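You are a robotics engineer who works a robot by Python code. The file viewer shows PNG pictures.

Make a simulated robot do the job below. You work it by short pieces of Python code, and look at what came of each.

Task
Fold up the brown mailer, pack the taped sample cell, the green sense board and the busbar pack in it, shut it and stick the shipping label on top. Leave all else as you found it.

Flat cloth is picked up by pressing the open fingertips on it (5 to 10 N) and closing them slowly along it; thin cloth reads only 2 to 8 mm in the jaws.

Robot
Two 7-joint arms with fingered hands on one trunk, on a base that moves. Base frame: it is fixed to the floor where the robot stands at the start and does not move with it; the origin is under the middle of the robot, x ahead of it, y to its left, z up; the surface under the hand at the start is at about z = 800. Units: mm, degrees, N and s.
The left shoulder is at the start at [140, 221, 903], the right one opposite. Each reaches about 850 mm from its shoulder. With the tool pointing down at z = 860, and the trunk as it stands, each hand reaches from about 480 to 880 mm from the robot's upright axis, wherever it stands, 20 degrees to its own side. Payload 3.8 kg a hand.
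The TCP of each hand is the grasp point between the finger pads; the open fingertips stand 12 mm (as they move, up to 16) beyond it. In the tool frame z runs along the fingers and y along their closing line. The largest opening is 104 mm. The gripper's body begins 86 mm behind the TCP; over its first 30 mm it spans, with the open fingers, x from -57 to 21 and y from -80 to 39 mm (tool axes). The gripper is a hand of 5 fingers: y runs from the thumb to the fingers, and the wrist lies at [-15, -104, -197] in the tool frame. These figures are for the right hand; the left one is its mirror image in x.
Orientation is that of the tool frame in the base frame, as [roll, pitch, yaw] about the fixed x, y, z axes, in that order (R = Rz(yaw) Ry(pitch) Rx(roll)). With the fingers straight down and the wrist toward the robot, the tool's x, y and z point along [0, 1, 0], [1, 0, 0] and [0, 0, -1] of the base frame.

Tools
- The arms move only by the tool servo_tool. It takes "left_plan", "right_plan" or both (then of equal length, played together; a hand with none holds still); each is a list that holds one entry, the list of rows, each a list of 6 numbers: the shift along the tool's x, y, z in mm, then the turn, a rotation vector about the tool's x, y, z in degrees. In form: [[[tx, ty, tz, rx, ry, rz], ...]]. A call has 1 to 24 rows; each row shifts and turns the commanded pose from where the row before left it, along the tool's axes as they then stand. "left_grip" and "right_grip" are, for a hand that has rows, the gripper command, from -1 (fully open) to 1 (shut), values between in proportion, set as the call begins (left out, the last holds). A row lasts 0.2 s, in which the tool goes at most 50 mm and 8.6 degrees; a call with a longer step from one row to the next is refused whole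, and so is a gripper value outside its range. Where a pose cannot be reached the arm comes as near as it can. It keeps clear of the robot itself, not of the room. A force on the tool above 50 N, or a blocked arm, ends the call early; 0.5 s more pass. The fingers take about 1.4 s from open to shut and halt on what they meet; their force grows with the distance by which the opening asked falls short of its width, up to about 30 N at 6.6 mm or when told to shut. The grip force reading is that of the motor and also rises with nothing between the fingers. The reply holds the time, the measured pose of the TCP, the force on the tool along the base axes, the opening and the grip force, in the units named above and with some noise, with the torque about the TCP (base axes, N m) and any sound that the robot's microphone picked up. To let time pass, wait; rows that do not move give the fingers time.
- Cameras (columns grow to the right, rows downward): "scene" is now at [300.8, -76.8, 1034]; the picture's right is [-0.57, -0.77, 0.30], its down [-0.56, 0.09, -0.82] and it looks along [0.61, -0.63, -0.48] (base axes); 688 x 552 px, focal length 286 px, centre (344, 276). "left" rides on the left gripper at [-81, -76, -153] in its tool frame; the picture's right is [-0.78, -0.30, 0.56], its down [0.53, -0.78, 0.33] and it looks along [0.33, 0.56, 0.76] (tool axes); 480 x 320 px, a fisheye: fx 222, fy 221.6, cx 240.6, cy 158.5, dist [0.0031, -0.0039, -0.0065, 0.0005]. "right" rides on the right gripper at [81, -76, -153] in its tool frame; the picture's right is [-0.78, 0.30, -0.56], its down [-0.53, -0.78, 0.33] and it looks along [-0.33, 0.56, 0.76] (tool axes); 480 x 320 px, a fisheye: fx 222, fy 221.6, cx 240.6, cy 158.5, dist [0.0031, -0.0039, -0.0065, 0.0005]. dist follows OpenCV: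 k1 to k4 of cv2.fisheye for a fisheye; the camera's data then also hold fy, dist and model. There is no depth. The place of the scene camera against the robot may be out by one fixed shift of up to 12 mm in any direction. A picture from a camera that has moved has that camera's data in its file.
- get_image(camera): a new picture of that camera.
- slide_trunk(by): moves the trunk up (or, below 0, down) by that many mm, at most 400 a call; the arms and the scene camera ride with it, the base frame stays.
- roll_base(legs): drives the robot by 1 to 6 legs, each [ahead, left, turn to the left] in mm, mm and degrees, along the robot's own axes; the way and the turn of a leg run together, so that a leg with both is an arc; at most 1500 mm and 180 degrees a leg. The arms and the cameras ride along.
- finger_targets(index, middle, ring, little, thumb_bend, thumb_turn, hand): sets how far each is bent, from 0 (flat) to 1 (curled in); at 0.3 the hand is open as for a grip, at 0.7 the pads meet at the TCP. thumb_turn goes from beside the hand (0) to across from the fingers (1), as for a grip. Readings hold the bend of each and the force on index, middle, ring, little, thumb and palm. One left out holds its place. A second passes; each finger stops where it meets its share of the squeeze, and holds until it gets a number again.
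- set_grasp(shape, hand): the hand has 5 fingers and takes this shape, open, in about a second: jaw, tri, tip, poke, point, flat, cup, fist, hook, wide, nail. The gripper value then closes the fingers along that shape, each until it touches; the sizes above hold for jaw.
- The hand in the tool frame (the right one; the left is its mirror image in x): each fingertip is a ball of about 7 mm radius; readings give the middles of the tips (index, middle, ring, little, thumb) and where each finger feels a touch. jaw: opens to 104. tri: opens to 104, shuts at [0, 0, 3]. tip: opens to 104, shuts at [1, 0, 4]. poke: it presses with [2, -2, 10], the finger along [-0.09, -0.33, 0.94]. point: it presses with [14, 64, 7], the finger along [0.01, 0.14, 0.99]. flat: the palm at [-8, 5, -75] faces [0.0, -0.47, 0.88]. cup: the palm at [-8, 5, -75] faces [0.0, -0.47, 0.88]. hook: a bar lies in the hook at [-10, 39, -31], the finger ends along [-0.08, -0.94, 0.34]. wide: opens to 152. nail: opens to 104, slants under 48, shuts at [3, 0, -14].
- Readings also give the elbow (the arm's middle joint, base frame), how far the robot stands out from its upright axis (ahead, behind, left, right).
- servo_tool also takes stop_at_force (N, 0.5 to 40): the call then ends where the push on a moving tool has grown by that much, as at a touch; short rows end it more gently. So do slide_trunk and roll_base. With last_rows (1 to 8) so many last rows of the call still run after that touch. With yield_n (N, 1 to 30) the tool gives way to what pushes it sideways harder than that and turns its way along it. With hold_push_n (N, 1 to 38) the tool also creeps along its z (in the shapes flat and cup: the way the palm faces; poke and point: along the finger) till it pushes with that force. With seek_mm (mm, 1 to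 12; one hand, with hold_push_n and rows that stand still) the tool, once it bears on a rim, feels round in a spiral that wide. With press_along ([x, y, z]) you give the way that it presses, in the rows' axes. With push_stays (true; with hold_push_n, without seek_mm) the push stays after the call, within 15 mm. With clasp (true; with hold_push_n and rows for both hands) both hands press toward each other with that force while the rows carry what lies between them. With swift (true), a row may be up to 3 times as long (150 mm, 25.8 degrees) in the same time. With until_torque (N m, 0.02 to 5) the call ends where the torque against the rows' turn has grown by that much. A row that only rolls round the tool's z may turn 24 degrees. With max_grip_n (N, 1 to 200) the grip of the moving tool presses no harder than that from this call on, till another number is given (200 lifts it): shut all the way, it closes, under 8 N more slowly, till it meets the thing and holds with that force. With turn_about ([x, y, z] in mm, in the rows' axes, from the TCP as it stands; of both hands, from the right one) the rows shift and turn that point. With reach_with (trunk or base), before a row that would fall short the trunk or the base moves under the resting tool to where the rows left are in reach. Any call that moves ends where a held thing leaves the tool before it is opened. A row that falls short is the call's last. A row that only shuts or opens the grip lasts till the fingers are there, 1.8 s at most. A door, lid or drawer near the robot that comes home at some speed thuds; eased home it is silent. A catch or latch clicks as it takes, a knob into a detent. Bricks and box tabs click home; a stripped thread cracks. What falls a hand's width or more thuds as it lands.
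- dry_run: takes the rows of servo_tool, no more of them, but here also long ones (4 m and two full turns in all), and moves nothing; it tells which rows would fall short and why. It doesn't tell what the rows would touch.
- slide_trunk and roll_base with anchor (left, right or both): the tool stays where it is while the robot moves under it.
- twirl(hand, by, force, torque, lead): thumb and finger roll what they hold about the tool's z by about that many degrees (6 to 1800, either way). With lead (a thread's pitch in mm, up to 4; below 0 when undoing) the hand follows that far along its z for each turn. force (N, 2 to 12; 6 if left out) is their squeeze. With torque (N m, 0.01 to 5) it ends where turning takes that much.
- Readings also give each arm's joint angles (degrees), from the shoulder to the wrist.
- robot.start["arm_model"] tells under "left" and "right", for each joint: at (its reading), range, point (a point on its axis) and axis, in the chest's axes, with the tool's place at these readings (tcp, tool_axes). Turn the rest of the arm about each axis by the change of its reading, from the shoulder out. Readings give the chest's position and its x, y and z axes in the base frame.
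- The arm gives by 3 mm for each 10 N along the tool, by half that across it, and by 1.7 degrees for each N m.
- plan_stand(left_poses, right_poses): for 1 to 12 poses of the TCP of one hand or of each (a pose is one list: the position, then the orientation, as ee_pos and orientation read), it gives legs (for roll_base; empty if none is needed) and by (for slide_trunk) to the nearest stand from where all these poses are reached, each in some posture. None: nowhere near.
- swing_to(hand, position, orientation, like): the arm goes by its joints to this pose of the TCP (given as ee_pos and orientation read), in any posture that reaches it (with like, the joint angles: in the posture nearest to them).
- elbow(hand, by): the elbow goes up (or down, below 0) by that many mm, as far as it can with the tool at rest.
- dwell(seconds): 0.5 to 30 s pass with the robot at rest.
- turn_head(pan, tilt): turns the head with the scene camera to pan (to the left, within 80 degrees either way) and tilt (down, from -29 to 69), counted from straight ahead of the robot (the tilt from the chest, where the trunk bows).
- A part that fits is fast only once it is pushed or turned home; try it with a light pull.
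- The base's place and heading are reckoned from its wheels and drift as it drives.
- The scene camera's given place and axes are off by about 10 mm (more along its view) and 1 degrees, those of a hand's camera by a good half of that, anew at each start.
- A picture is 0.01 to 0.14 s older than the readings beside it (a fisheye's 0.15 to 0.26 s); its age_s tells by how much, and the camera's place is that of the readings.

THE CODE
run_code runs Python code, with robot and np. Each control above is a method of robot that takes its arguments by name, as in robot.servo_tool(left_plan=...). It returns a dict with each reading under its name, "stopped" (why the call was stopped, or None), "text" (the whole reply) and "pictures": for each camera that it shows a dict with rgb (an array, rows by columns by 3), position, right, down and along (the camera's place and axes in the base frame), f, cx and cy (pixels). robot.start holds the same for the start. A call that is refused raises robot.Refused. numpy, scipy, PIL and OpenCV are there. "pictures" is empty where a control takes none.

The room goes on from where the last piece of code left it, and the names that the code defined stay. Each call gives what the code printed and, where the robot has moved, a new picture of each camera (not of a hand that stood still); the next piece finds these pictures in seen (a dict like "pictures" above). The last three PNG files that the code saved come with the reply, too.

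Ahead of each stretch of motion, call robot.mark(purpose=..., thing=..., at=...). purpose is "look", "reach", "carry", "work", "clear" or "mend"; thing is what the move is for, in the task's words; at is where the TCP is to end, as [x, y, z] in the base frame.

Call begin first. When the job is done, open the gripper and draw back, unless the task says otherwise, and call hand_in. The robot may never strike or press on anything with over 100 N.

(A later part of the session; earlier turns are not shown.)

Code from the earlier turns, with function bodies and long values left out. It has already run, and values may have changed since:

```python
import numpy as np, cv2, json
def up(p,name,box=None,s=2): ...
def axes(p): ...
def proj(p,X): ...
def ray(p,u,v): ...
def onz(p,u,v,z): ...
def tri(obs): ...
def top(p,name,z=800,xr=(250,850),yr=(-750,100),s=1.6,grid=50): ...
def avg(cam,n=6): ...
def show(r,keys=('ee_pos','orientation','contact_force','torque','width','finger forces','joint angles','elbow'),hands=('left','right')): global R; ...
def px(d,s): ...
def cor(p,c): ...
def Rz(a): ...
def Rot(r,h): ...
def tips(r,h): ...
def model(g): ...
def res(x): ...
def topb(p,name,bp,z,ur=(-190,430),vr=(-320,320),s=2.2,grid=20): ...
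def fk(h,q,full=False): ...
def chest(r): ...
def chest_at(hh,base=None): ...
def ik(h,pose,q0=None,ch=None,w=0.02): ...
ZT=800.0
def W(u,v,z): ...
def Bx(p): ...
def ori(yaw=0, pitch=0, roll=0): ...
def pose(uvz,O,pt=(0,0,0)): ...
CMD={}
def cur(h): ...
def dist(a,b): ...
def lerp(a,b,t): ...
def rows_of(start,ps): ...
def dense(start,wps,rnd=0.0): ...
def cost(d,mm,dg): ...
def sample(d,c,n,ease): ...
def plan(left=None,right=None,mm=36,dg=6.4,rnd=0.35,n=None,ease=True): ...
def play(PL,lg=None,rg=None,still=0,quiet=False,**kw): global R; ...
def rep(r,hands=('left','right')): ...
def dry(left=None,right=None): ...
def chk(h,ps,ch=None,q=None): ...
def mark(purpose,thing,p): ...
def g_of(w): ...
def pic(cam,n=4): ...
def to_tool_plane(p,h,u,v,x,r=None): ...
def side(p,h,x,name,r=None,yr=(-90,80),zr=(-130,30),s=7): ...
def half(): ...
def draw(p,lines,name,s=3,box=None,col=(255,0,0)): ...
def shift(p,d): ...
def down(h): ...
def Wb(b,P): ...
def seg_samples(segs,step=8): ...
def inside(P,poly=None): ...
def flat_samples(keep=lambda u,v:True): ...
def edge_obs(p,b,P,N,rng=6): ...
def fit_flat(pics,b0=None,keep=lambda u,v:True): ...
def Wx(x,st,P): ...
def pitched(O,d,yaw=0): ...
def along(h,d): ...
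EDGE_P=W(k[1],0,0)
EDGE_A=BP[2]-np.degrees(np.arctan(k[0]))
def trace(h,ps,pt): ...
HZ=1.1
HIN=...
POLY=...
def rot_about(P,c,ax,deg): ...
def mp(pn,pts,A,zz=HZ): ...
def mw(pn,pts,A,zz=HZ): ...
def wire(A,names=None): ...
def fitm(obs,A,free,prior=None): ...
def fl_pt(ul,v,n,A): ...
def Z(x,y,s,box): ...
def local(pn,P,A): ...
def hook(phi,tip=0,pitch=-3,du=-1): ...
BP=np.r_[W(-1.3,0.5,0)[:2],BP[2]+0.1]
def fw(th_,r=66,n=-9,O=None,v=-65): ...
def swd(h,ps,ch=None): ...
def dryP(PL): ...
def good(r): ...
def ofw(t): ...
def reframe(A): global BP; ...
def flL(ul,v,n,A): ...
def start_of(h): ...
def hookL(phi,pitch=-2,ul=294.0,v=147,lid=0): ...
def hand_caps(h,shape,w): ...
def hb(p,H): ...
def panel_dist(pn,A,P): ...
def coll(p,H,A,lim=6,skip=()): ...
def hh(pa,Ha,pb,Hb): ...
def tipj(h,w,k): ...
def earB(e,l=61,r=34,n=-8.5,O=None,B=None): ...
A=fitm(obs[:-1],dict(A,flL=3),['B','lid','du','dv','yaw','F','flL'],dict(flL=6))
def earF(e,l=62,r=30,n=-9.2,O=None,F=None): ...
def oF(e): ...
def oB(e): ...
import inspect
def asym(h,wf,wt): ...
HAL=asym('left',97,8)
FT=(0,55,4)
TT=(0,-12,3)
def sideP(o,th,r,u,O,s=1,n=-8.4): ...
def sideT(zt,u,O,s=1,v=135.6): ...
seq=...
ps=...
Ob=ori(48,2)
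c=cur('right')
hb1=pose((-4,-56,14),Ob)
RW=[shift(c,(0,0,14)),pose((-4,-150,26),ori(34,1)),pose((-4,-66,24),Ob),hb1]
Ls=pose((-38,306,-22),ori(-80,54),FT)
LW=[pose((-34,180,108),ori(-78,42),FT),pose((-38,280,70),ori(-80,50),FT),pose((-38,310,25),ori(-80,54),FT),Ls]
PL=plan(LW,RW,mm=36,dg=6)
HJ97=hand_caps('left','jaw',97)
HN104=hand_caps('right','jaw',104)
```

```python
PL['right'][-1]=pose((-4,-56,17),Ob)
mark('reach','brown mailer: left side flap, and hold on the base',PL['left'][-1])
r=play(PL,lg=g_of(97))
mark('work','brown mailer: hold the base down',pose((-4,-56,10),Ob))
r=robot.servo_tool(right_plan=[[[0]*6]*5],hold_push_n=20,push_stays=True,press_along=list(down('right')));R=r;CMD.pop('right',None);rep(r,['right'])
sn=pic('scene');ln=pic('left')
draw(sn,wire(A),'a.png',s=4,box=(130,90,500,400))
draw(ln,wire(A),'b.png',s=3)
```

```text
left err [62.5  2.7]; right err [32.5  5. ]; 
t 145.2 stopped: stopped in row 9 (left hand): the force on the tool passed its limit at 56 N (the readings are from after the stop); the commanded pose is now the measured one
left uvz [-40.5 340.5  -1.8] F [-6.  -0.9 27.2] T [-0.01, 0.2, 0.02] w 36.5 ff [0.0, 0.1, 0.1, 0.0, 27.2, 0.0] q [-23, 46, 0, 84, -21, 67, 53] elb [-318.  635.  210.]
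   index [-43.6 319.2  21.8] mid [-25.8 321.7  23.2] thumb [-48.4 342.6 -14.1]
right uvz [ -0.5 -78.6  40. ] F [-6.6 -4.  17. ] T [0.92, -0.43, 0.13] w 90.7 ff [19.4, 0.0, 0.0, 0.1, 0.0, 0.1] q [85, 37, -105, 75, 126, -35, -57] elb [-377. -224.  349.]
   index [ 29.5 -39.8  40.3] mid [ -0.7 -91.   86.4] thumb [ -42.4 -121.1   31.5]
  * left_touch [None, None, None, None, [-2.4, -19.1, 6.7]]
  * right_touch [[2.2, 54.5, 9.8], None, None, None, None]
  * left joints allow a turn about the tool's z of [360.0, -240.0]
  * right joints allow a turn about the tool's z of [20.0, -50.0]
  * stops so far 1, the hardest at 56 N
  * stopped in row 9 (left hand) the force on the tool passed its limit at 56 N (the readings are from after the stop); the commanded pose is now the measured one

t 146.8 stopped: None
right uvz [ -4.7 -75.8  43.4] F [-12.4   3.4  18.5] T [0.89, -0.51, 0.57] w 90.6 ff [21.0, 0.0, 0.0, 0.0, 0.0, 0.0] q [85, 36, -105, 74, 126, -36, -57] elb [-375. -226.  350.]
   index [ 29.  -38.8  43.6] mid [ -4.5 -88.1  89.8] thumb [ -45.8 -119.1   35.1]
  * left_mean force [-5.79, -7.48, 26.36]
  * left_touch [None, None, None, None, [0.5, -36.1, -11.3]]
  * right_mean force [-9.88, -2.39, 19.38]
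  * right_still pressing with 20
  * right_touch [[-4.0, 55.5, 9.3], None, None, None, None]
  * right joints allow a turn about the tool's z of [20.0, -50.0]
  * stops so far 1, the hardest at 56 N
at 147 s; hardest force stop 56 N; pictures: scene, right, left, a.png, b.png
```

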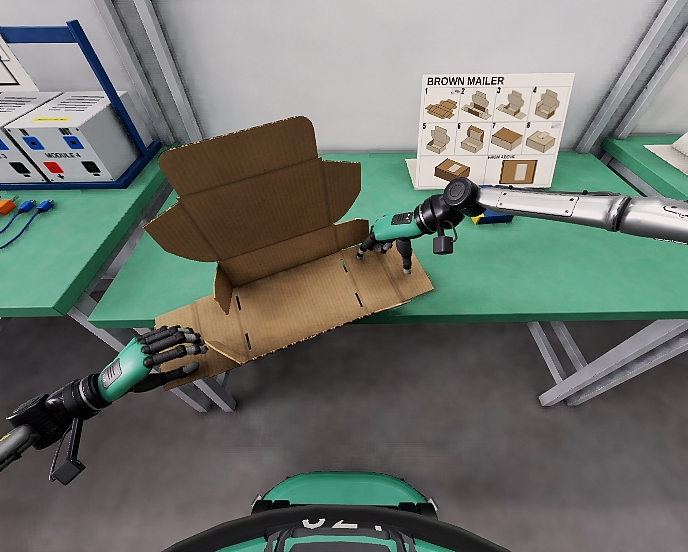

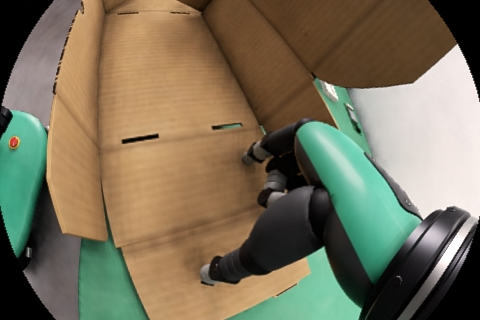

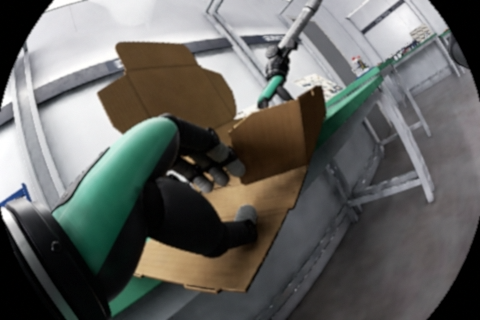

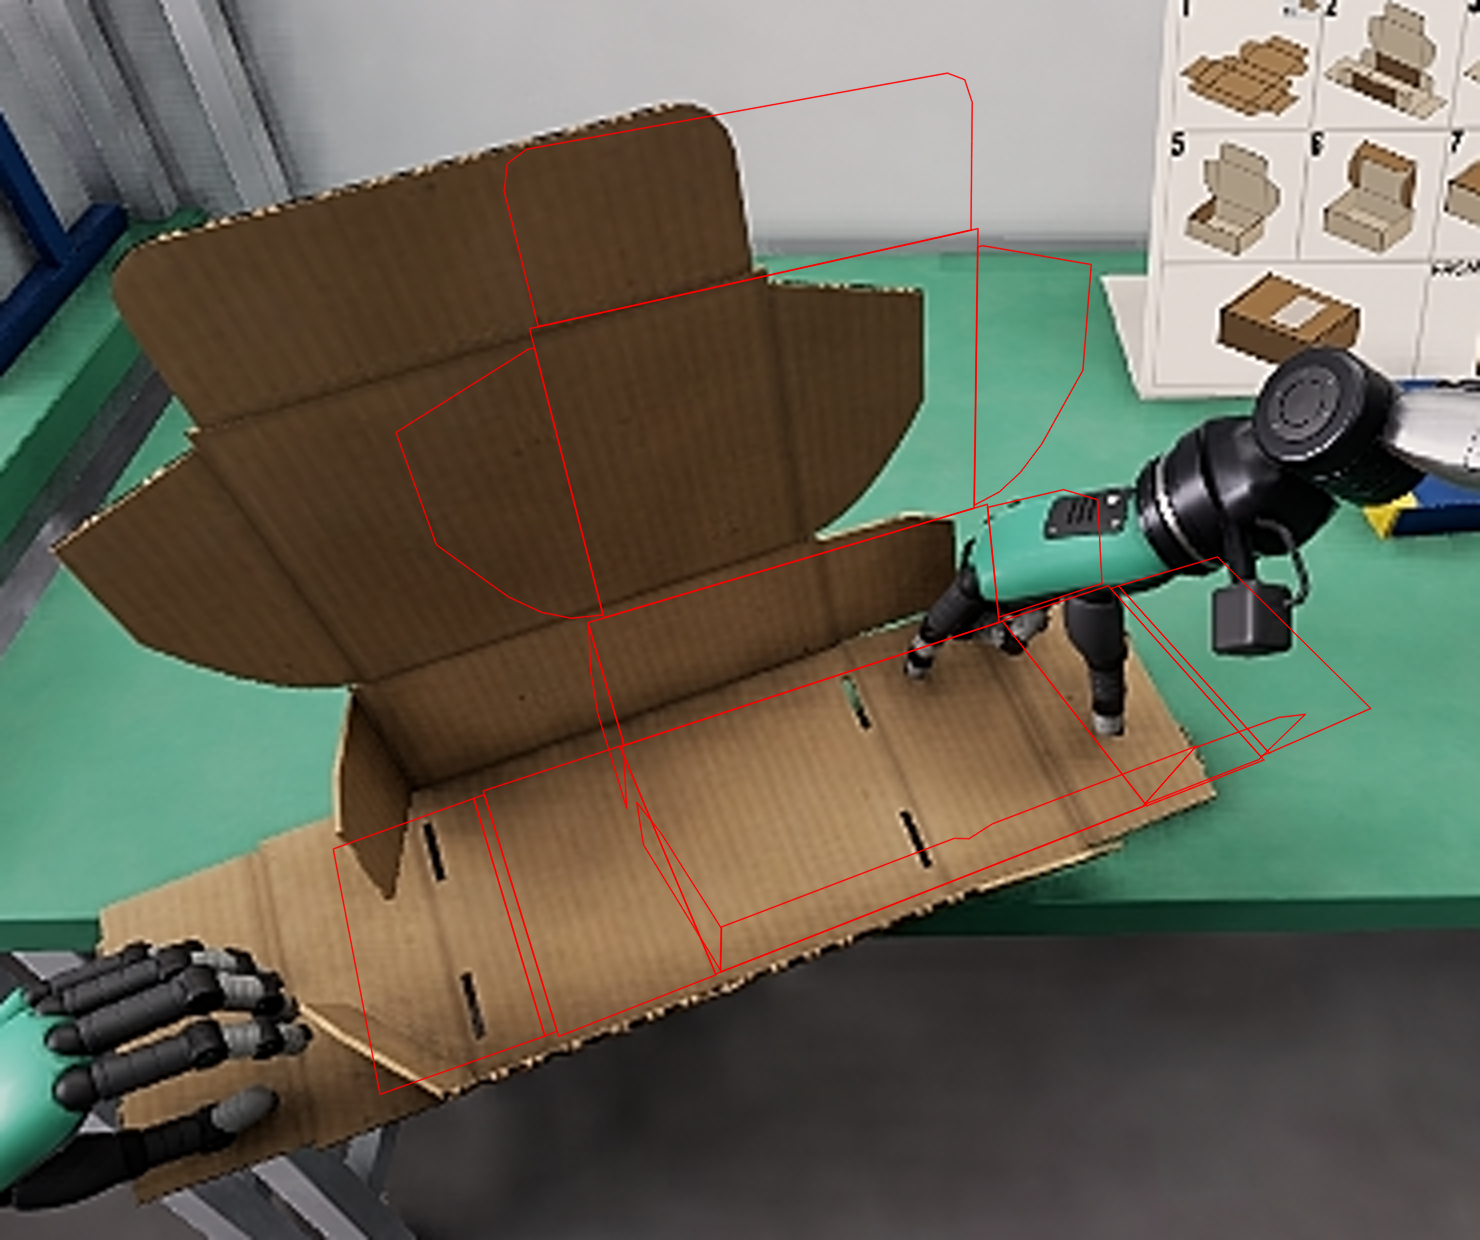

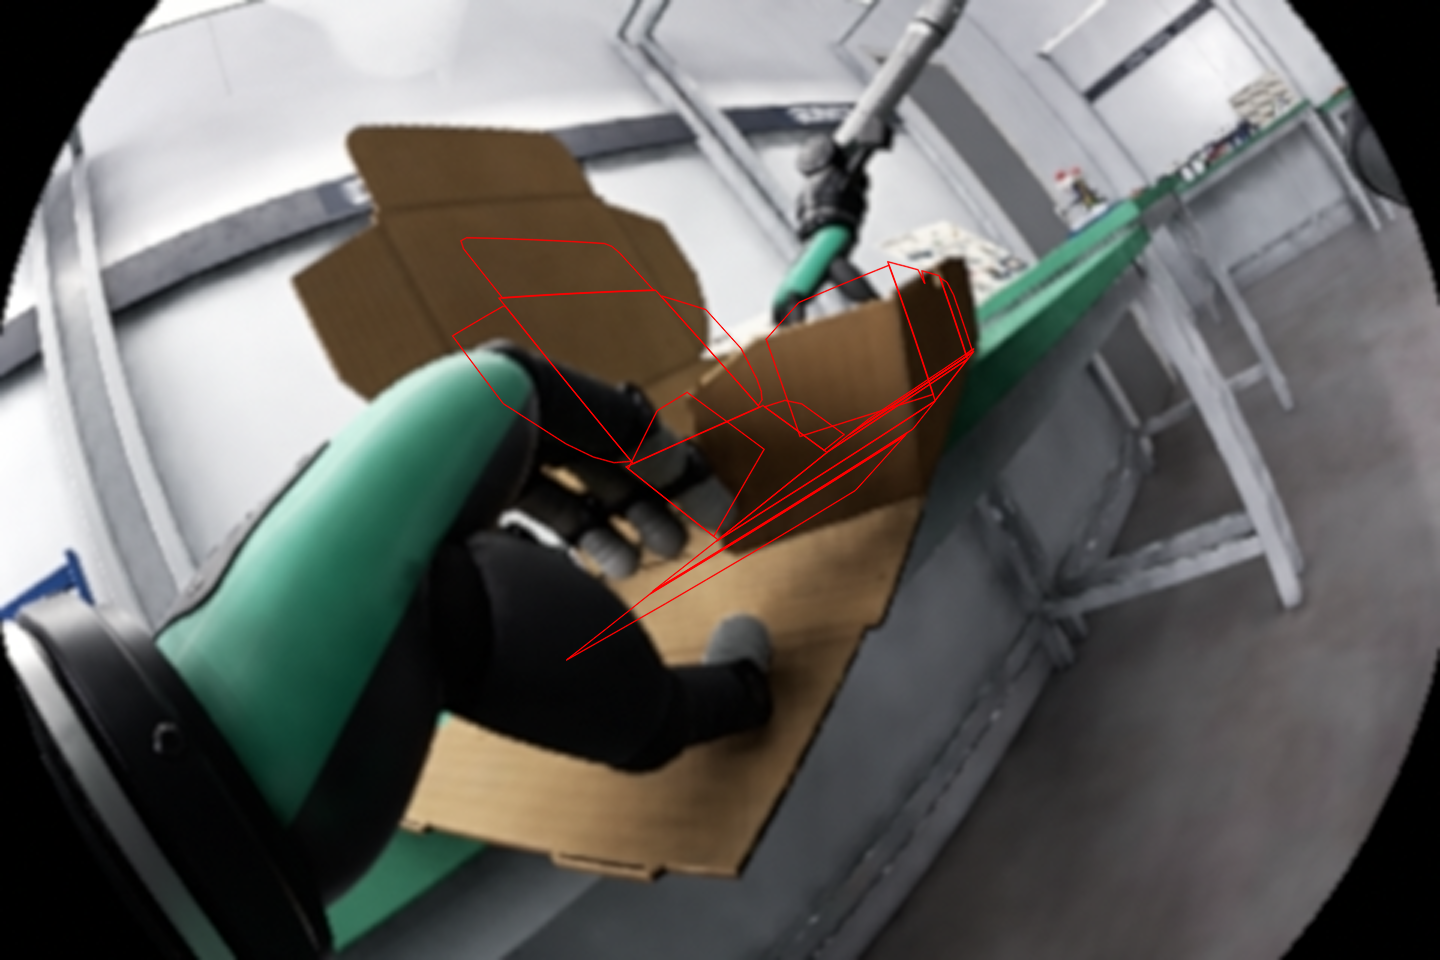

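```python
rn=pic('right')
print(R['text'])
up(rn,'a.png',(0,0,480,320),3)
up(sn,'b.png',(130,90,500,400),4)
up(ln,'c.png',(0,0,480,320),3)
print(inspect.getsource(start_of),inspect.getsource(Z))
```

```text
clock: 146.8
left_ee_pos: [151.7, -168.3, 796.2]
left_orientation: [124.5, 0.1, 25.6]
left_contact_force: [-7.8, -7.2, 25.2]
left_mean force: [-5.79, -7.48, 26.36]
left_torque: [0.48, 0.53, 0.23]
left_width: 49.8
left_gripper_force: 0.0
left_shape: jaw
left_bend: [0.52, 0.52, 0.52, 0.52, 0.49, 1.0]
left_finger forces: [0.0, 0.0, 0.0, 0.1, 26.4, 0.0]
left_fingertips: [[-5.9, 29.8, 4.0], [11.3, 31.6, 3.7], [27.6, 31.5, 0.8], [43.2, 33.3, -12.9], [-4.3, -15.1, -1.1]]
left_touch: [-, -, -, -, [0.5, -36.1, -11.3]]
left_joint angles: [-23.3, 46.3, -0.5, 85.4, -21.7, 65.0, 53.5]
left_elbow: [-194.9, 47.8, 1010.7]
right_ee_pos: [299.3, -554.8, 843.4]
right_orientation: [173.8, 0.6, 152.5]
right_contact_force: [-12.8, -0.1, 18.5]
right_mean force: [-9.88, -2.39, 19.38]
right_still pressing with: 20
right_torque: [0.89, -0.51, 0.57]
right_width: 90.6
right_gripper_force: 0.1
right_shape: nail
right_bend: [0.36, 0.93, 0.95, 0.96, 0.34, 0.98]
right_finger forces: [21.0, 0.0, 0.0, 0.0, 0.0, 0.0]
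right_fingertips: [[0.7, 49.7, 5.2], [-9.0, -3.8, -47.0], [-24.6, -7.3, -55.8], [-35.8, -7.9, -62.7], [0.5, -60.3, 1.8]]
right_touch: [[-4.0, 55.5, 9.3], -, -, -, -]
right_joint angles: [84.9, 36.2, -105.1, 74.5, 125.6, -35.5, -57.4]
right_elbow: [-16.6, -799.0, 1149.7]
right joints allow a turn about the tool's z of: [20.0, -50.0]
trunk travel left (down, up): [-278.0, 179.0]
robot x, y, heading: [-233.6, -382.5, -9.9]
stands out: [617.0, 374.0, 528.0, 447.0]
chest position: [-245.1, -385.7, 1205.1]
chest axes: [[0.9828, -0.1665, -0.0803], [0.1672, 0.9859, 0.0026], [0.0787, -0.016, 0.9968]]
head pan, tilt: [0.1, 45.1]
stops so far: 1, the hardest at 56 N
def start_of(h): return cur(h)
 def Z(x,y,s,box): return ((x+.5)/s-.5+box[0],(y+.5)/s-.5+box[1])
at 150 s; pictures: a.png, b.png, c.png
```

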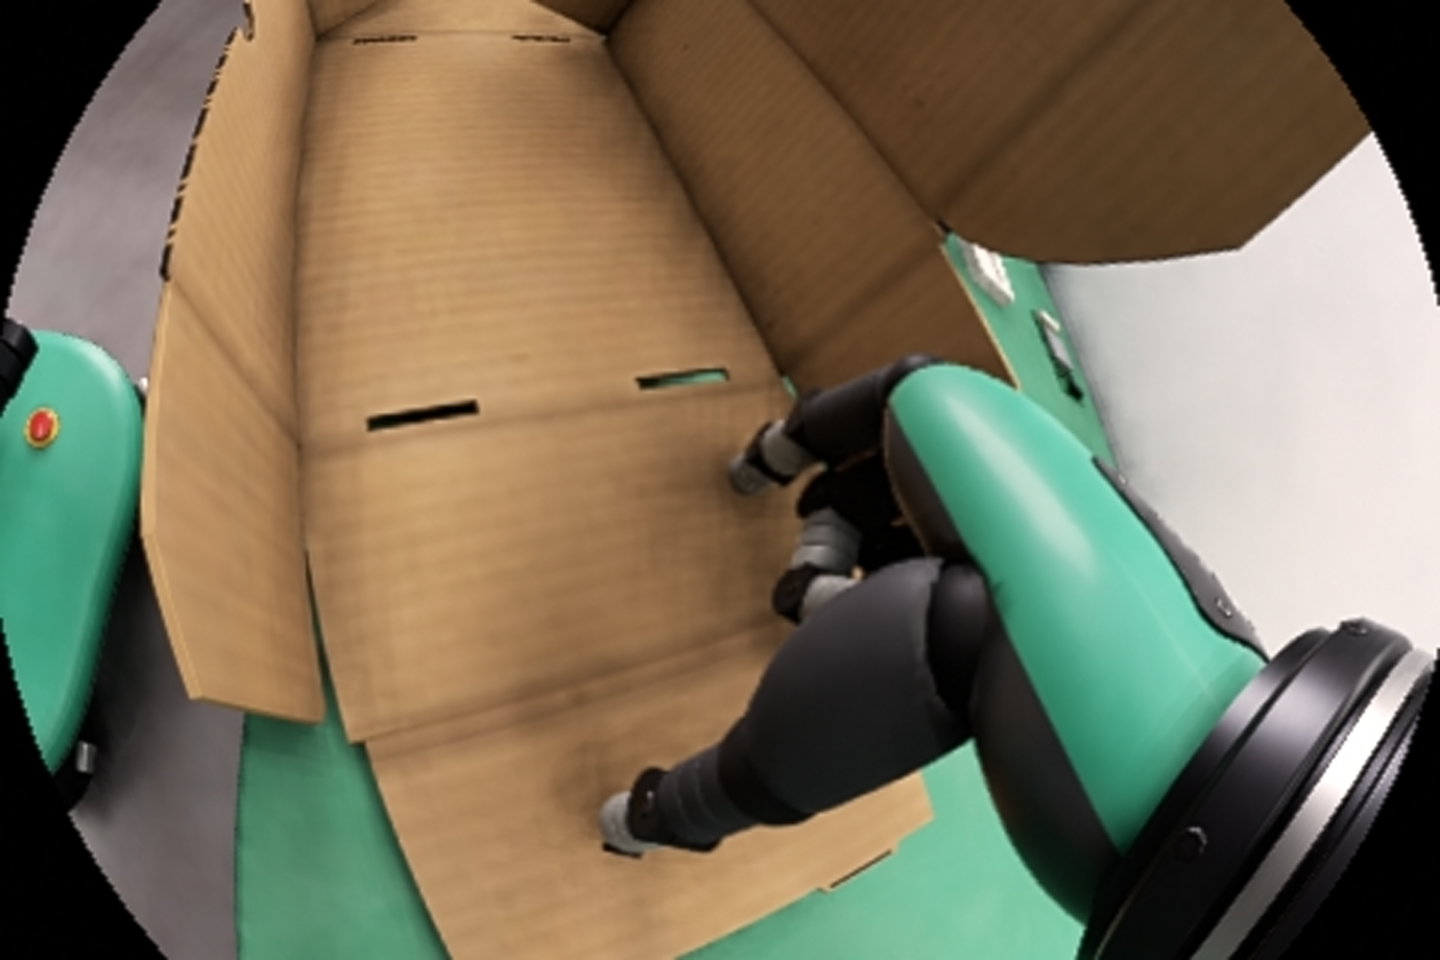

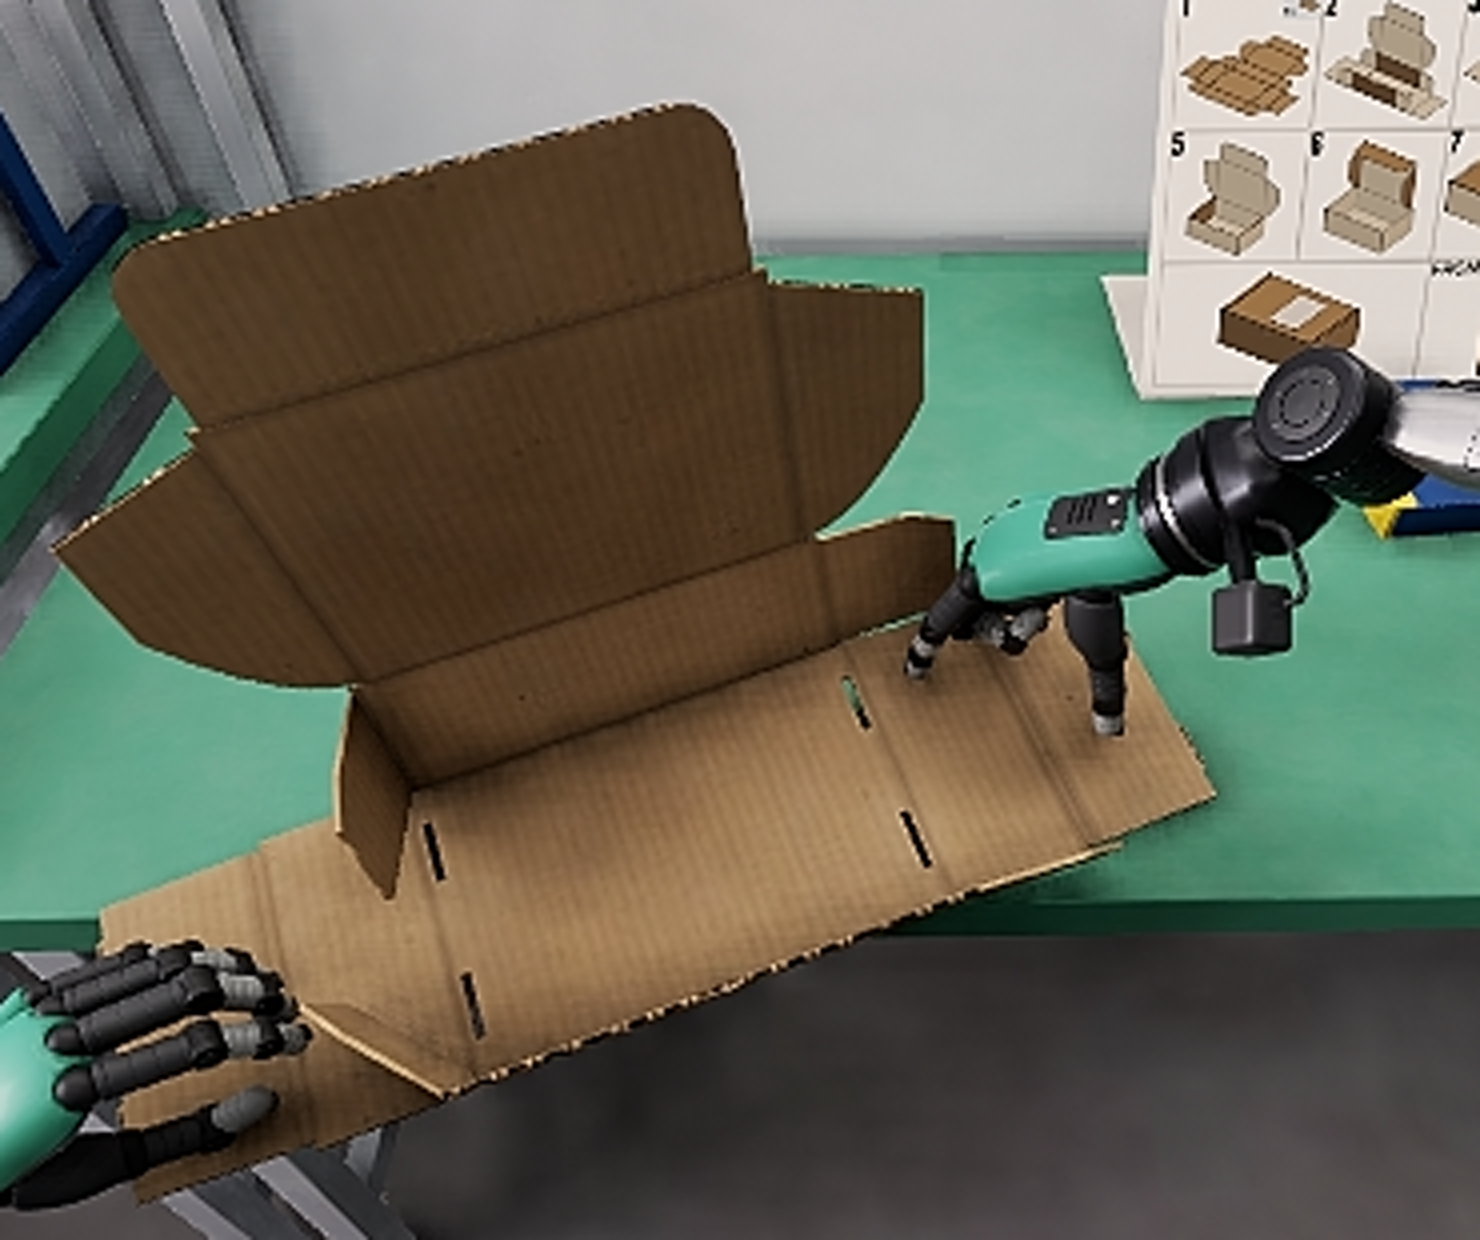

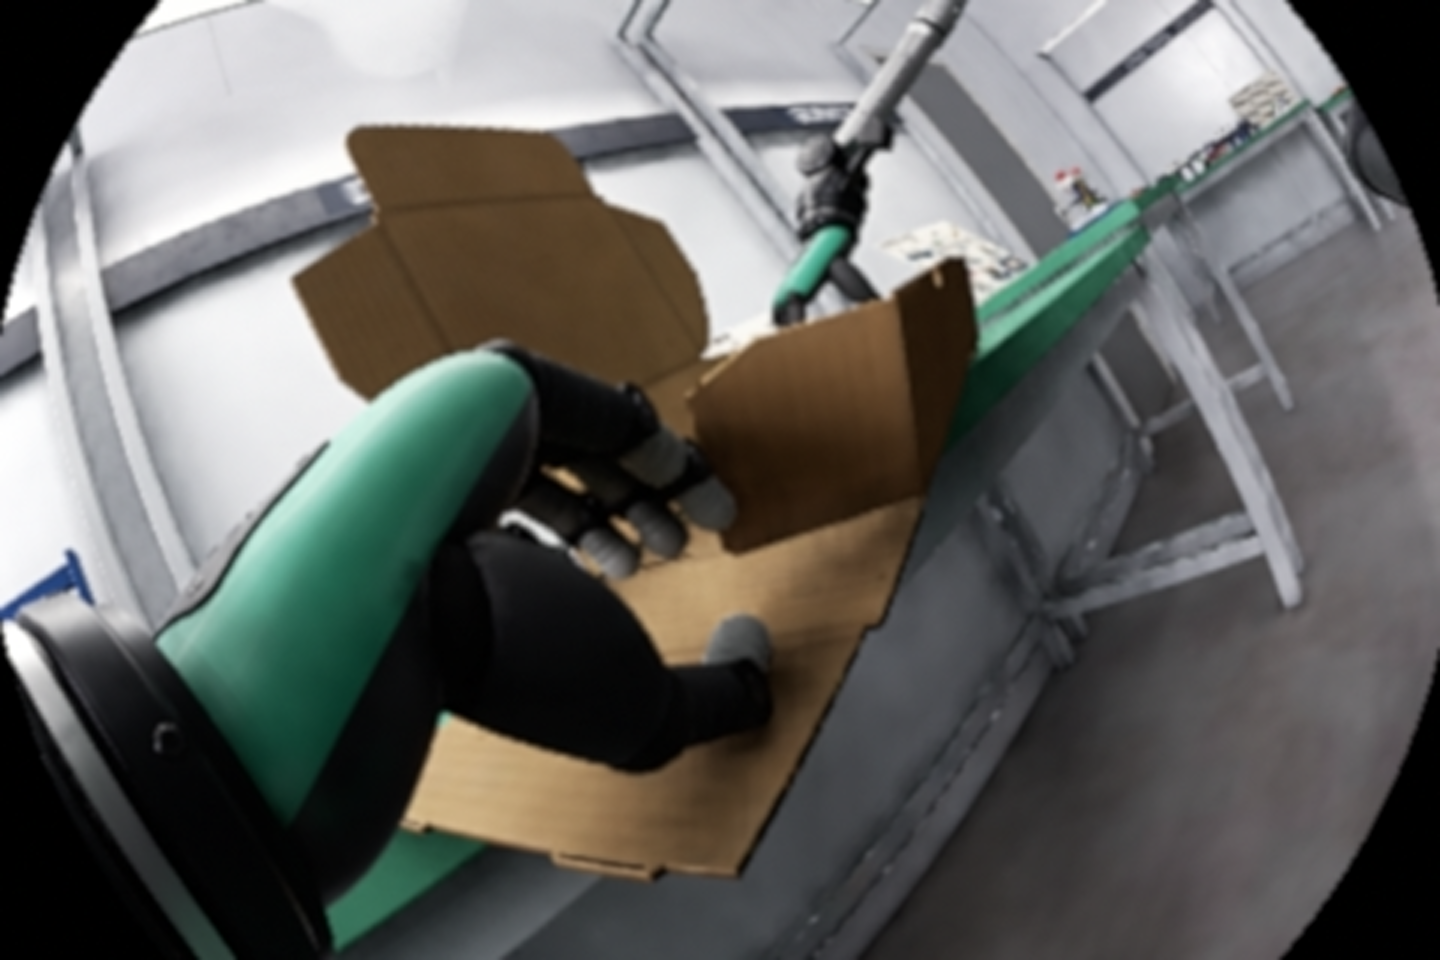

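```python
def mp(pn,pts,A,zz=HZ):
    P=np.atleast_2d(np.array(pts,float))
    if P.shape[1]==2:P=np.c_[P,np.full(len(P),zz)]
    while pn!='base':
        par,c,ax=HIN[pn];P=rot_about(P,np.array([*c,HZ]),ax,A.get(pn,0));pn=par
    P=P@Rz(A.get('yaw',0)).T+[A.get('du',0),A.get('dv',0),A.get('dz',0)]
    if A.get('tip'):
        e=Bx(np.r_[EDGE_P[:2],ZT]);ax=Rz(EDGE_A-BP[2])@np.array([0,-1.,0]);P=rot_about(P,e,ax,A['tip'])
    return P
bs=(130,90,500,400);b3=(0,0,480,320)
S4=lambda x,y:np.array(Z(x,y,4,bs));H3=lambda x,y:np.array(Z(x,y,3,b3))
obs=[(sn,'base',(60,120),S4(428,824)),(sn,'base',(27,120),S4(441,879)),(sn,'base',(-27,120),S4(466,974)),(sn,'base',(-60,120),S4(480,1037)),
(sn,'base',(60,-120),S4(847,678)),(sn,'base',(27,-120),S4(867,727)),(sn,'base',(-27,-120),S4(905,813)),(sn,'base',(-60,-120),S4(928,865)),
(rn,'base',(-60,-120),H3(368,424)),(rn,'base',(-27,-120),H3(478,407)),(rn,'base',(27,-120),H3(638,383)),(rn,'base',(60,-120),H3(728,374)),
(sn,'iR',(-76,-288.5),S4(1216,796)),(sn,'iL',(76,288.5),S4(98,912)),(sn,'iL',(-76,288.5),S4(138,1203)),(ln,'iL',(-76,288.5),H3(740,874)),
(sn,'flL',(290,185),S4(53,548)),(sn,'flR',(290,-185),S4(921,291)),(sn,'lid',(322,115),S4(190,433)),(sn,'lid',(322,-115),S4(767,270)),(sn,'B',(160,124),S4(352,688)),
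(ln,'F',(-160,124),H3(897,296)),(ln,'eFL',(-85,201),H3(735,552)),(ln,'eFL',(-142,201),H3(688,398)),(sn,'eFL',(-142,201),S4(302,1005)),(sn,'eBL',(85,201),S4(389,897)),(sn,'eBL',(142,201),S4(337,832)),
(rn,'F',(-160,-124),H3(166,280)),(rn,'eFR',(-142,-201),H3(195,698)),(rn,'eFR',(-85,-201),H3(323,722))]
A3=fitm(obs,dict(A,dv=110,tip=8),['du','dv','yaw','tip','oL','oR','F','B','lid','eFL','eBL','eFR','aL','aR'])
draw(sn,wire(A3),'a.png',s=4,box=bs)
draw(ln,wire(A3),'b.png',s=3)
```

```text
{'du': -5.9, 'dv': 119.8, 'yaw': -2.7, 'tip': 15.5, 'oL': -9.8, 'oR': -2.0, 'F': 76.2, 'B': 68.4, 'lid': 14.2, 'eFL': 50.7, 'eBL': 78.7, 'eFR': -3.3, 'aL': 19.9, 'aR': -7.1} res [-0.1, 0.9, 0.2, 0.9, 0.1, 1.0, 0.5, 0.6, -0.3, 0.7, 0.2, 0.6, 0.1, 0.1, 0.4, 0.7, 0.4, 0.2, -0.1, 0.1, 1.2, 0.6, 0.1, 0.2, 0.1, 0.1, 1.0, -0.1, 0.2, 0.8, -0.4, 0.0, -1.5, 0.9, 0.6, -0.5, -0.9, 0.2, -0.5, -0.6, -1.4, 0.1, -1.0, -1.2, -4.4, 3.0, -1.1, -0.5, -0.2, 0.1, 0.1, 1.4, -0.1, -1.3, -1.7, -4.7, -0.3, 0.9, 1.0, 2.0]
at 150 s; pictures: a.png, b.png
```

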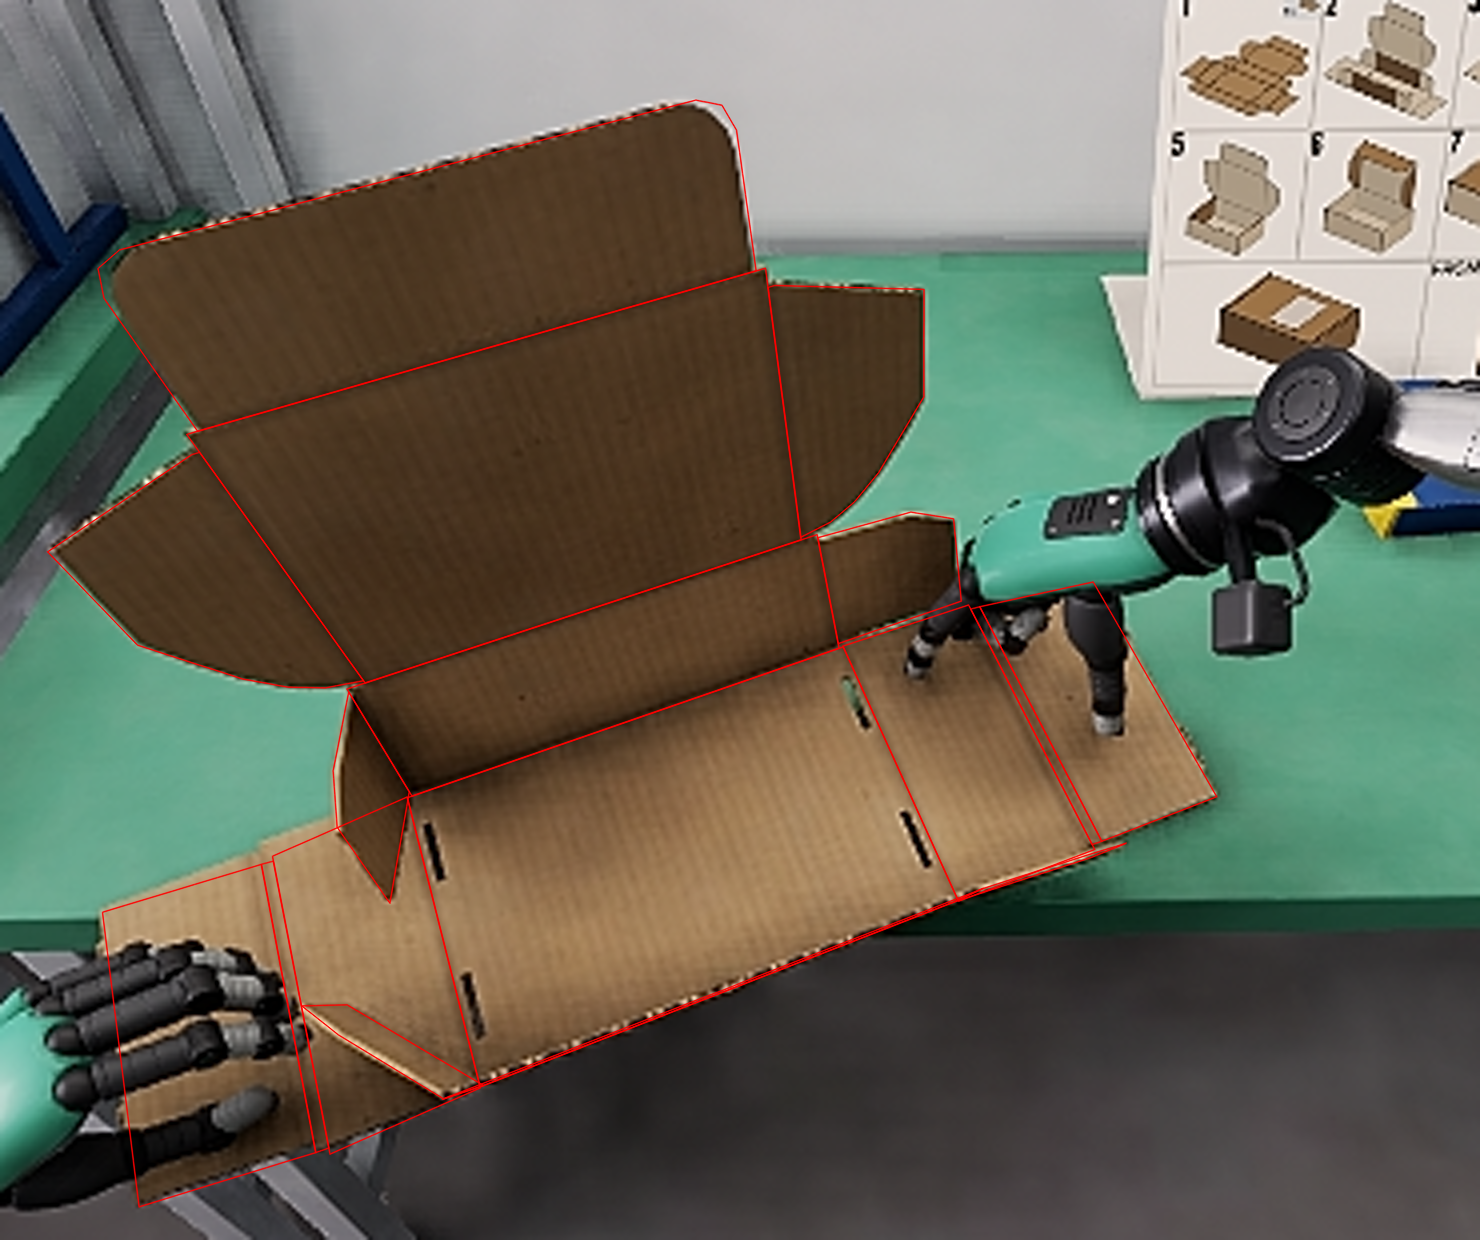

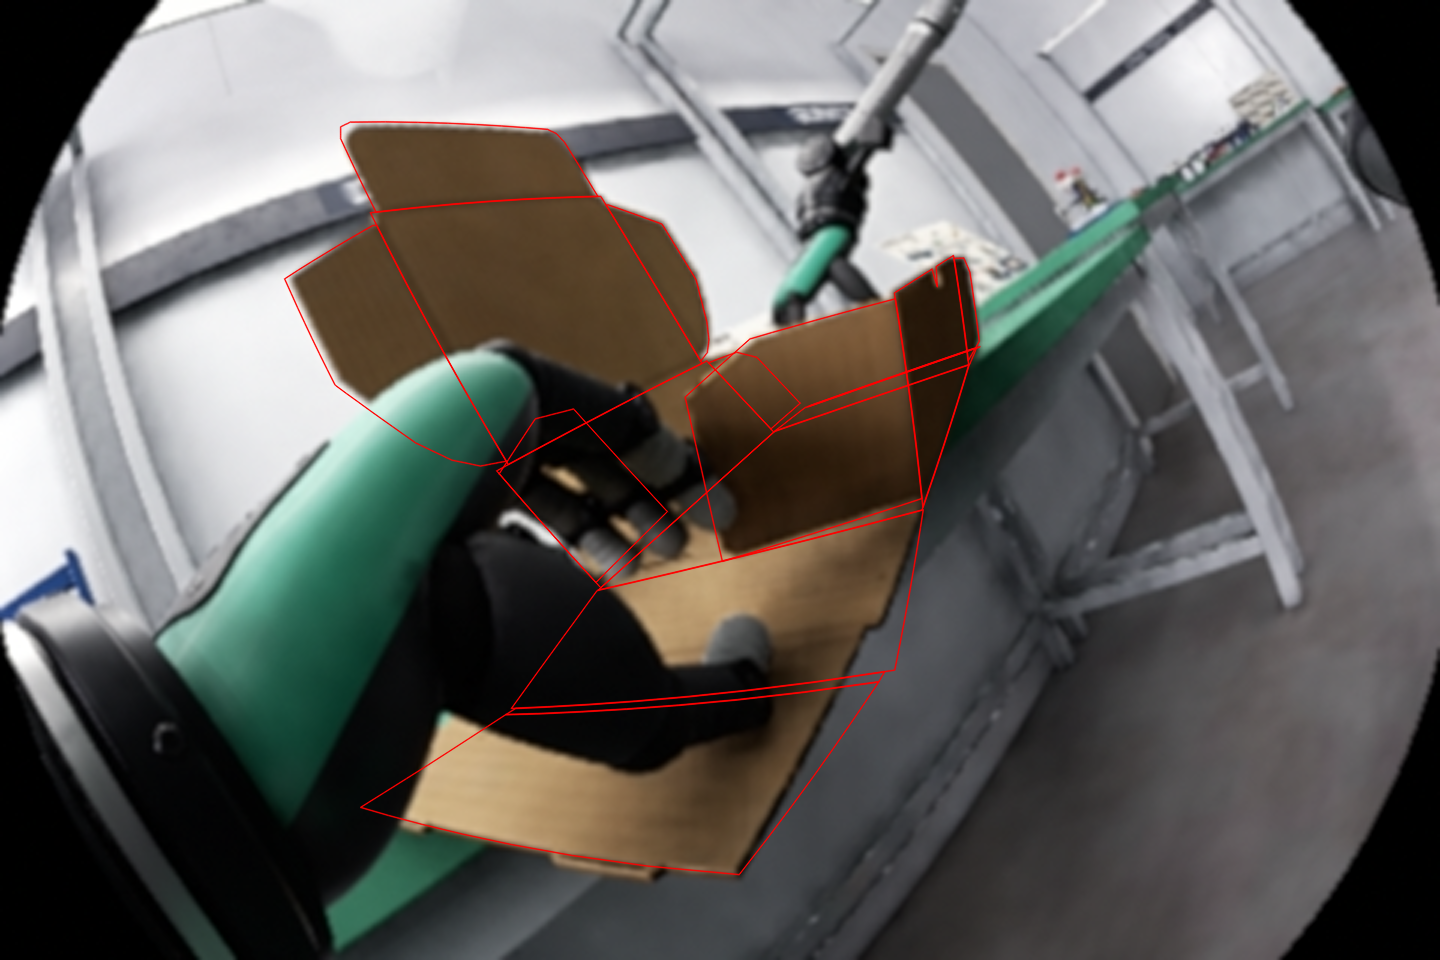

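```python
cl=cur('left')
tg=(W(*(Bx(cl[0])+[0,6,62])),cl[1])
PL=plan([tg],None,mm=8)
mark('mend','brown mailer: let the tipped blank down',tg)
r=play(PL)
rep(r,['right'])
sn=pic('scene');ln=pic('left');rn=pic('right')
A4=dict(A3,tip=0,oL=0,aL=0,oR=0,aR=0)
draw(sn,wire(A4),'a.png',s=4,box=bs)
draw(ln,wire(A4),'b.png',s=3)
draw(rn,wire(A4),'c.png',s=3)
```

```text
left err [11.3  0.3]; 
t 152.7 stopped: None
left uvz [-37.8 343.8  48.2] F [0.  0.1 0.2] T [0.02, 0.02, -0.06] w 47.9 ff [0.1, 0.1, 0.0, 0.1, 0.0, 0.0] q [-33, 51, 9, 96, -18, 62, 57] elb [-330.  664.  244.]
   index [-40.1 323.   70.6] mid [-23.  325.2  72.2] thumb [-40.9 358.6  19.3]
  * right_still pressing with 20
  * right_touch [None, None, None, None, [3.2, -62.3, 7.8]]
  * left joints allow a turn about the tool's z of [360.0, -230.0]
  * stops so far 1, the hardest at 56 N

t 152.7 stopped: None
right uvz [  0.6 -81.2  14.9] F [-1.  -0.9  1.4] T [-0.1, 0.07, 0.02] w 88.9 ff [0.0, 0.1, 0.1, 0.0, 1.7, 0.0] q [83, 34, -106, 71, 124, -35, -56] elb [-370. -217.  342.]
   index [ 41.4 -40.3  16.7] mid [  2.1 -92.1  61.6] thumb [ -39.9 -122.3   10.1]
  * right_still pressing with 20
  * right_touch [None, None, None, None, [3.2, -62.3, 7.8]]
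  * left joints allow a turn about the tool's z of [360.0, -230.0]
  * stops so far 1, the hardest at 56 N
at 154 s; pictures: scene, right, left, a.png, b.png, c.png
```

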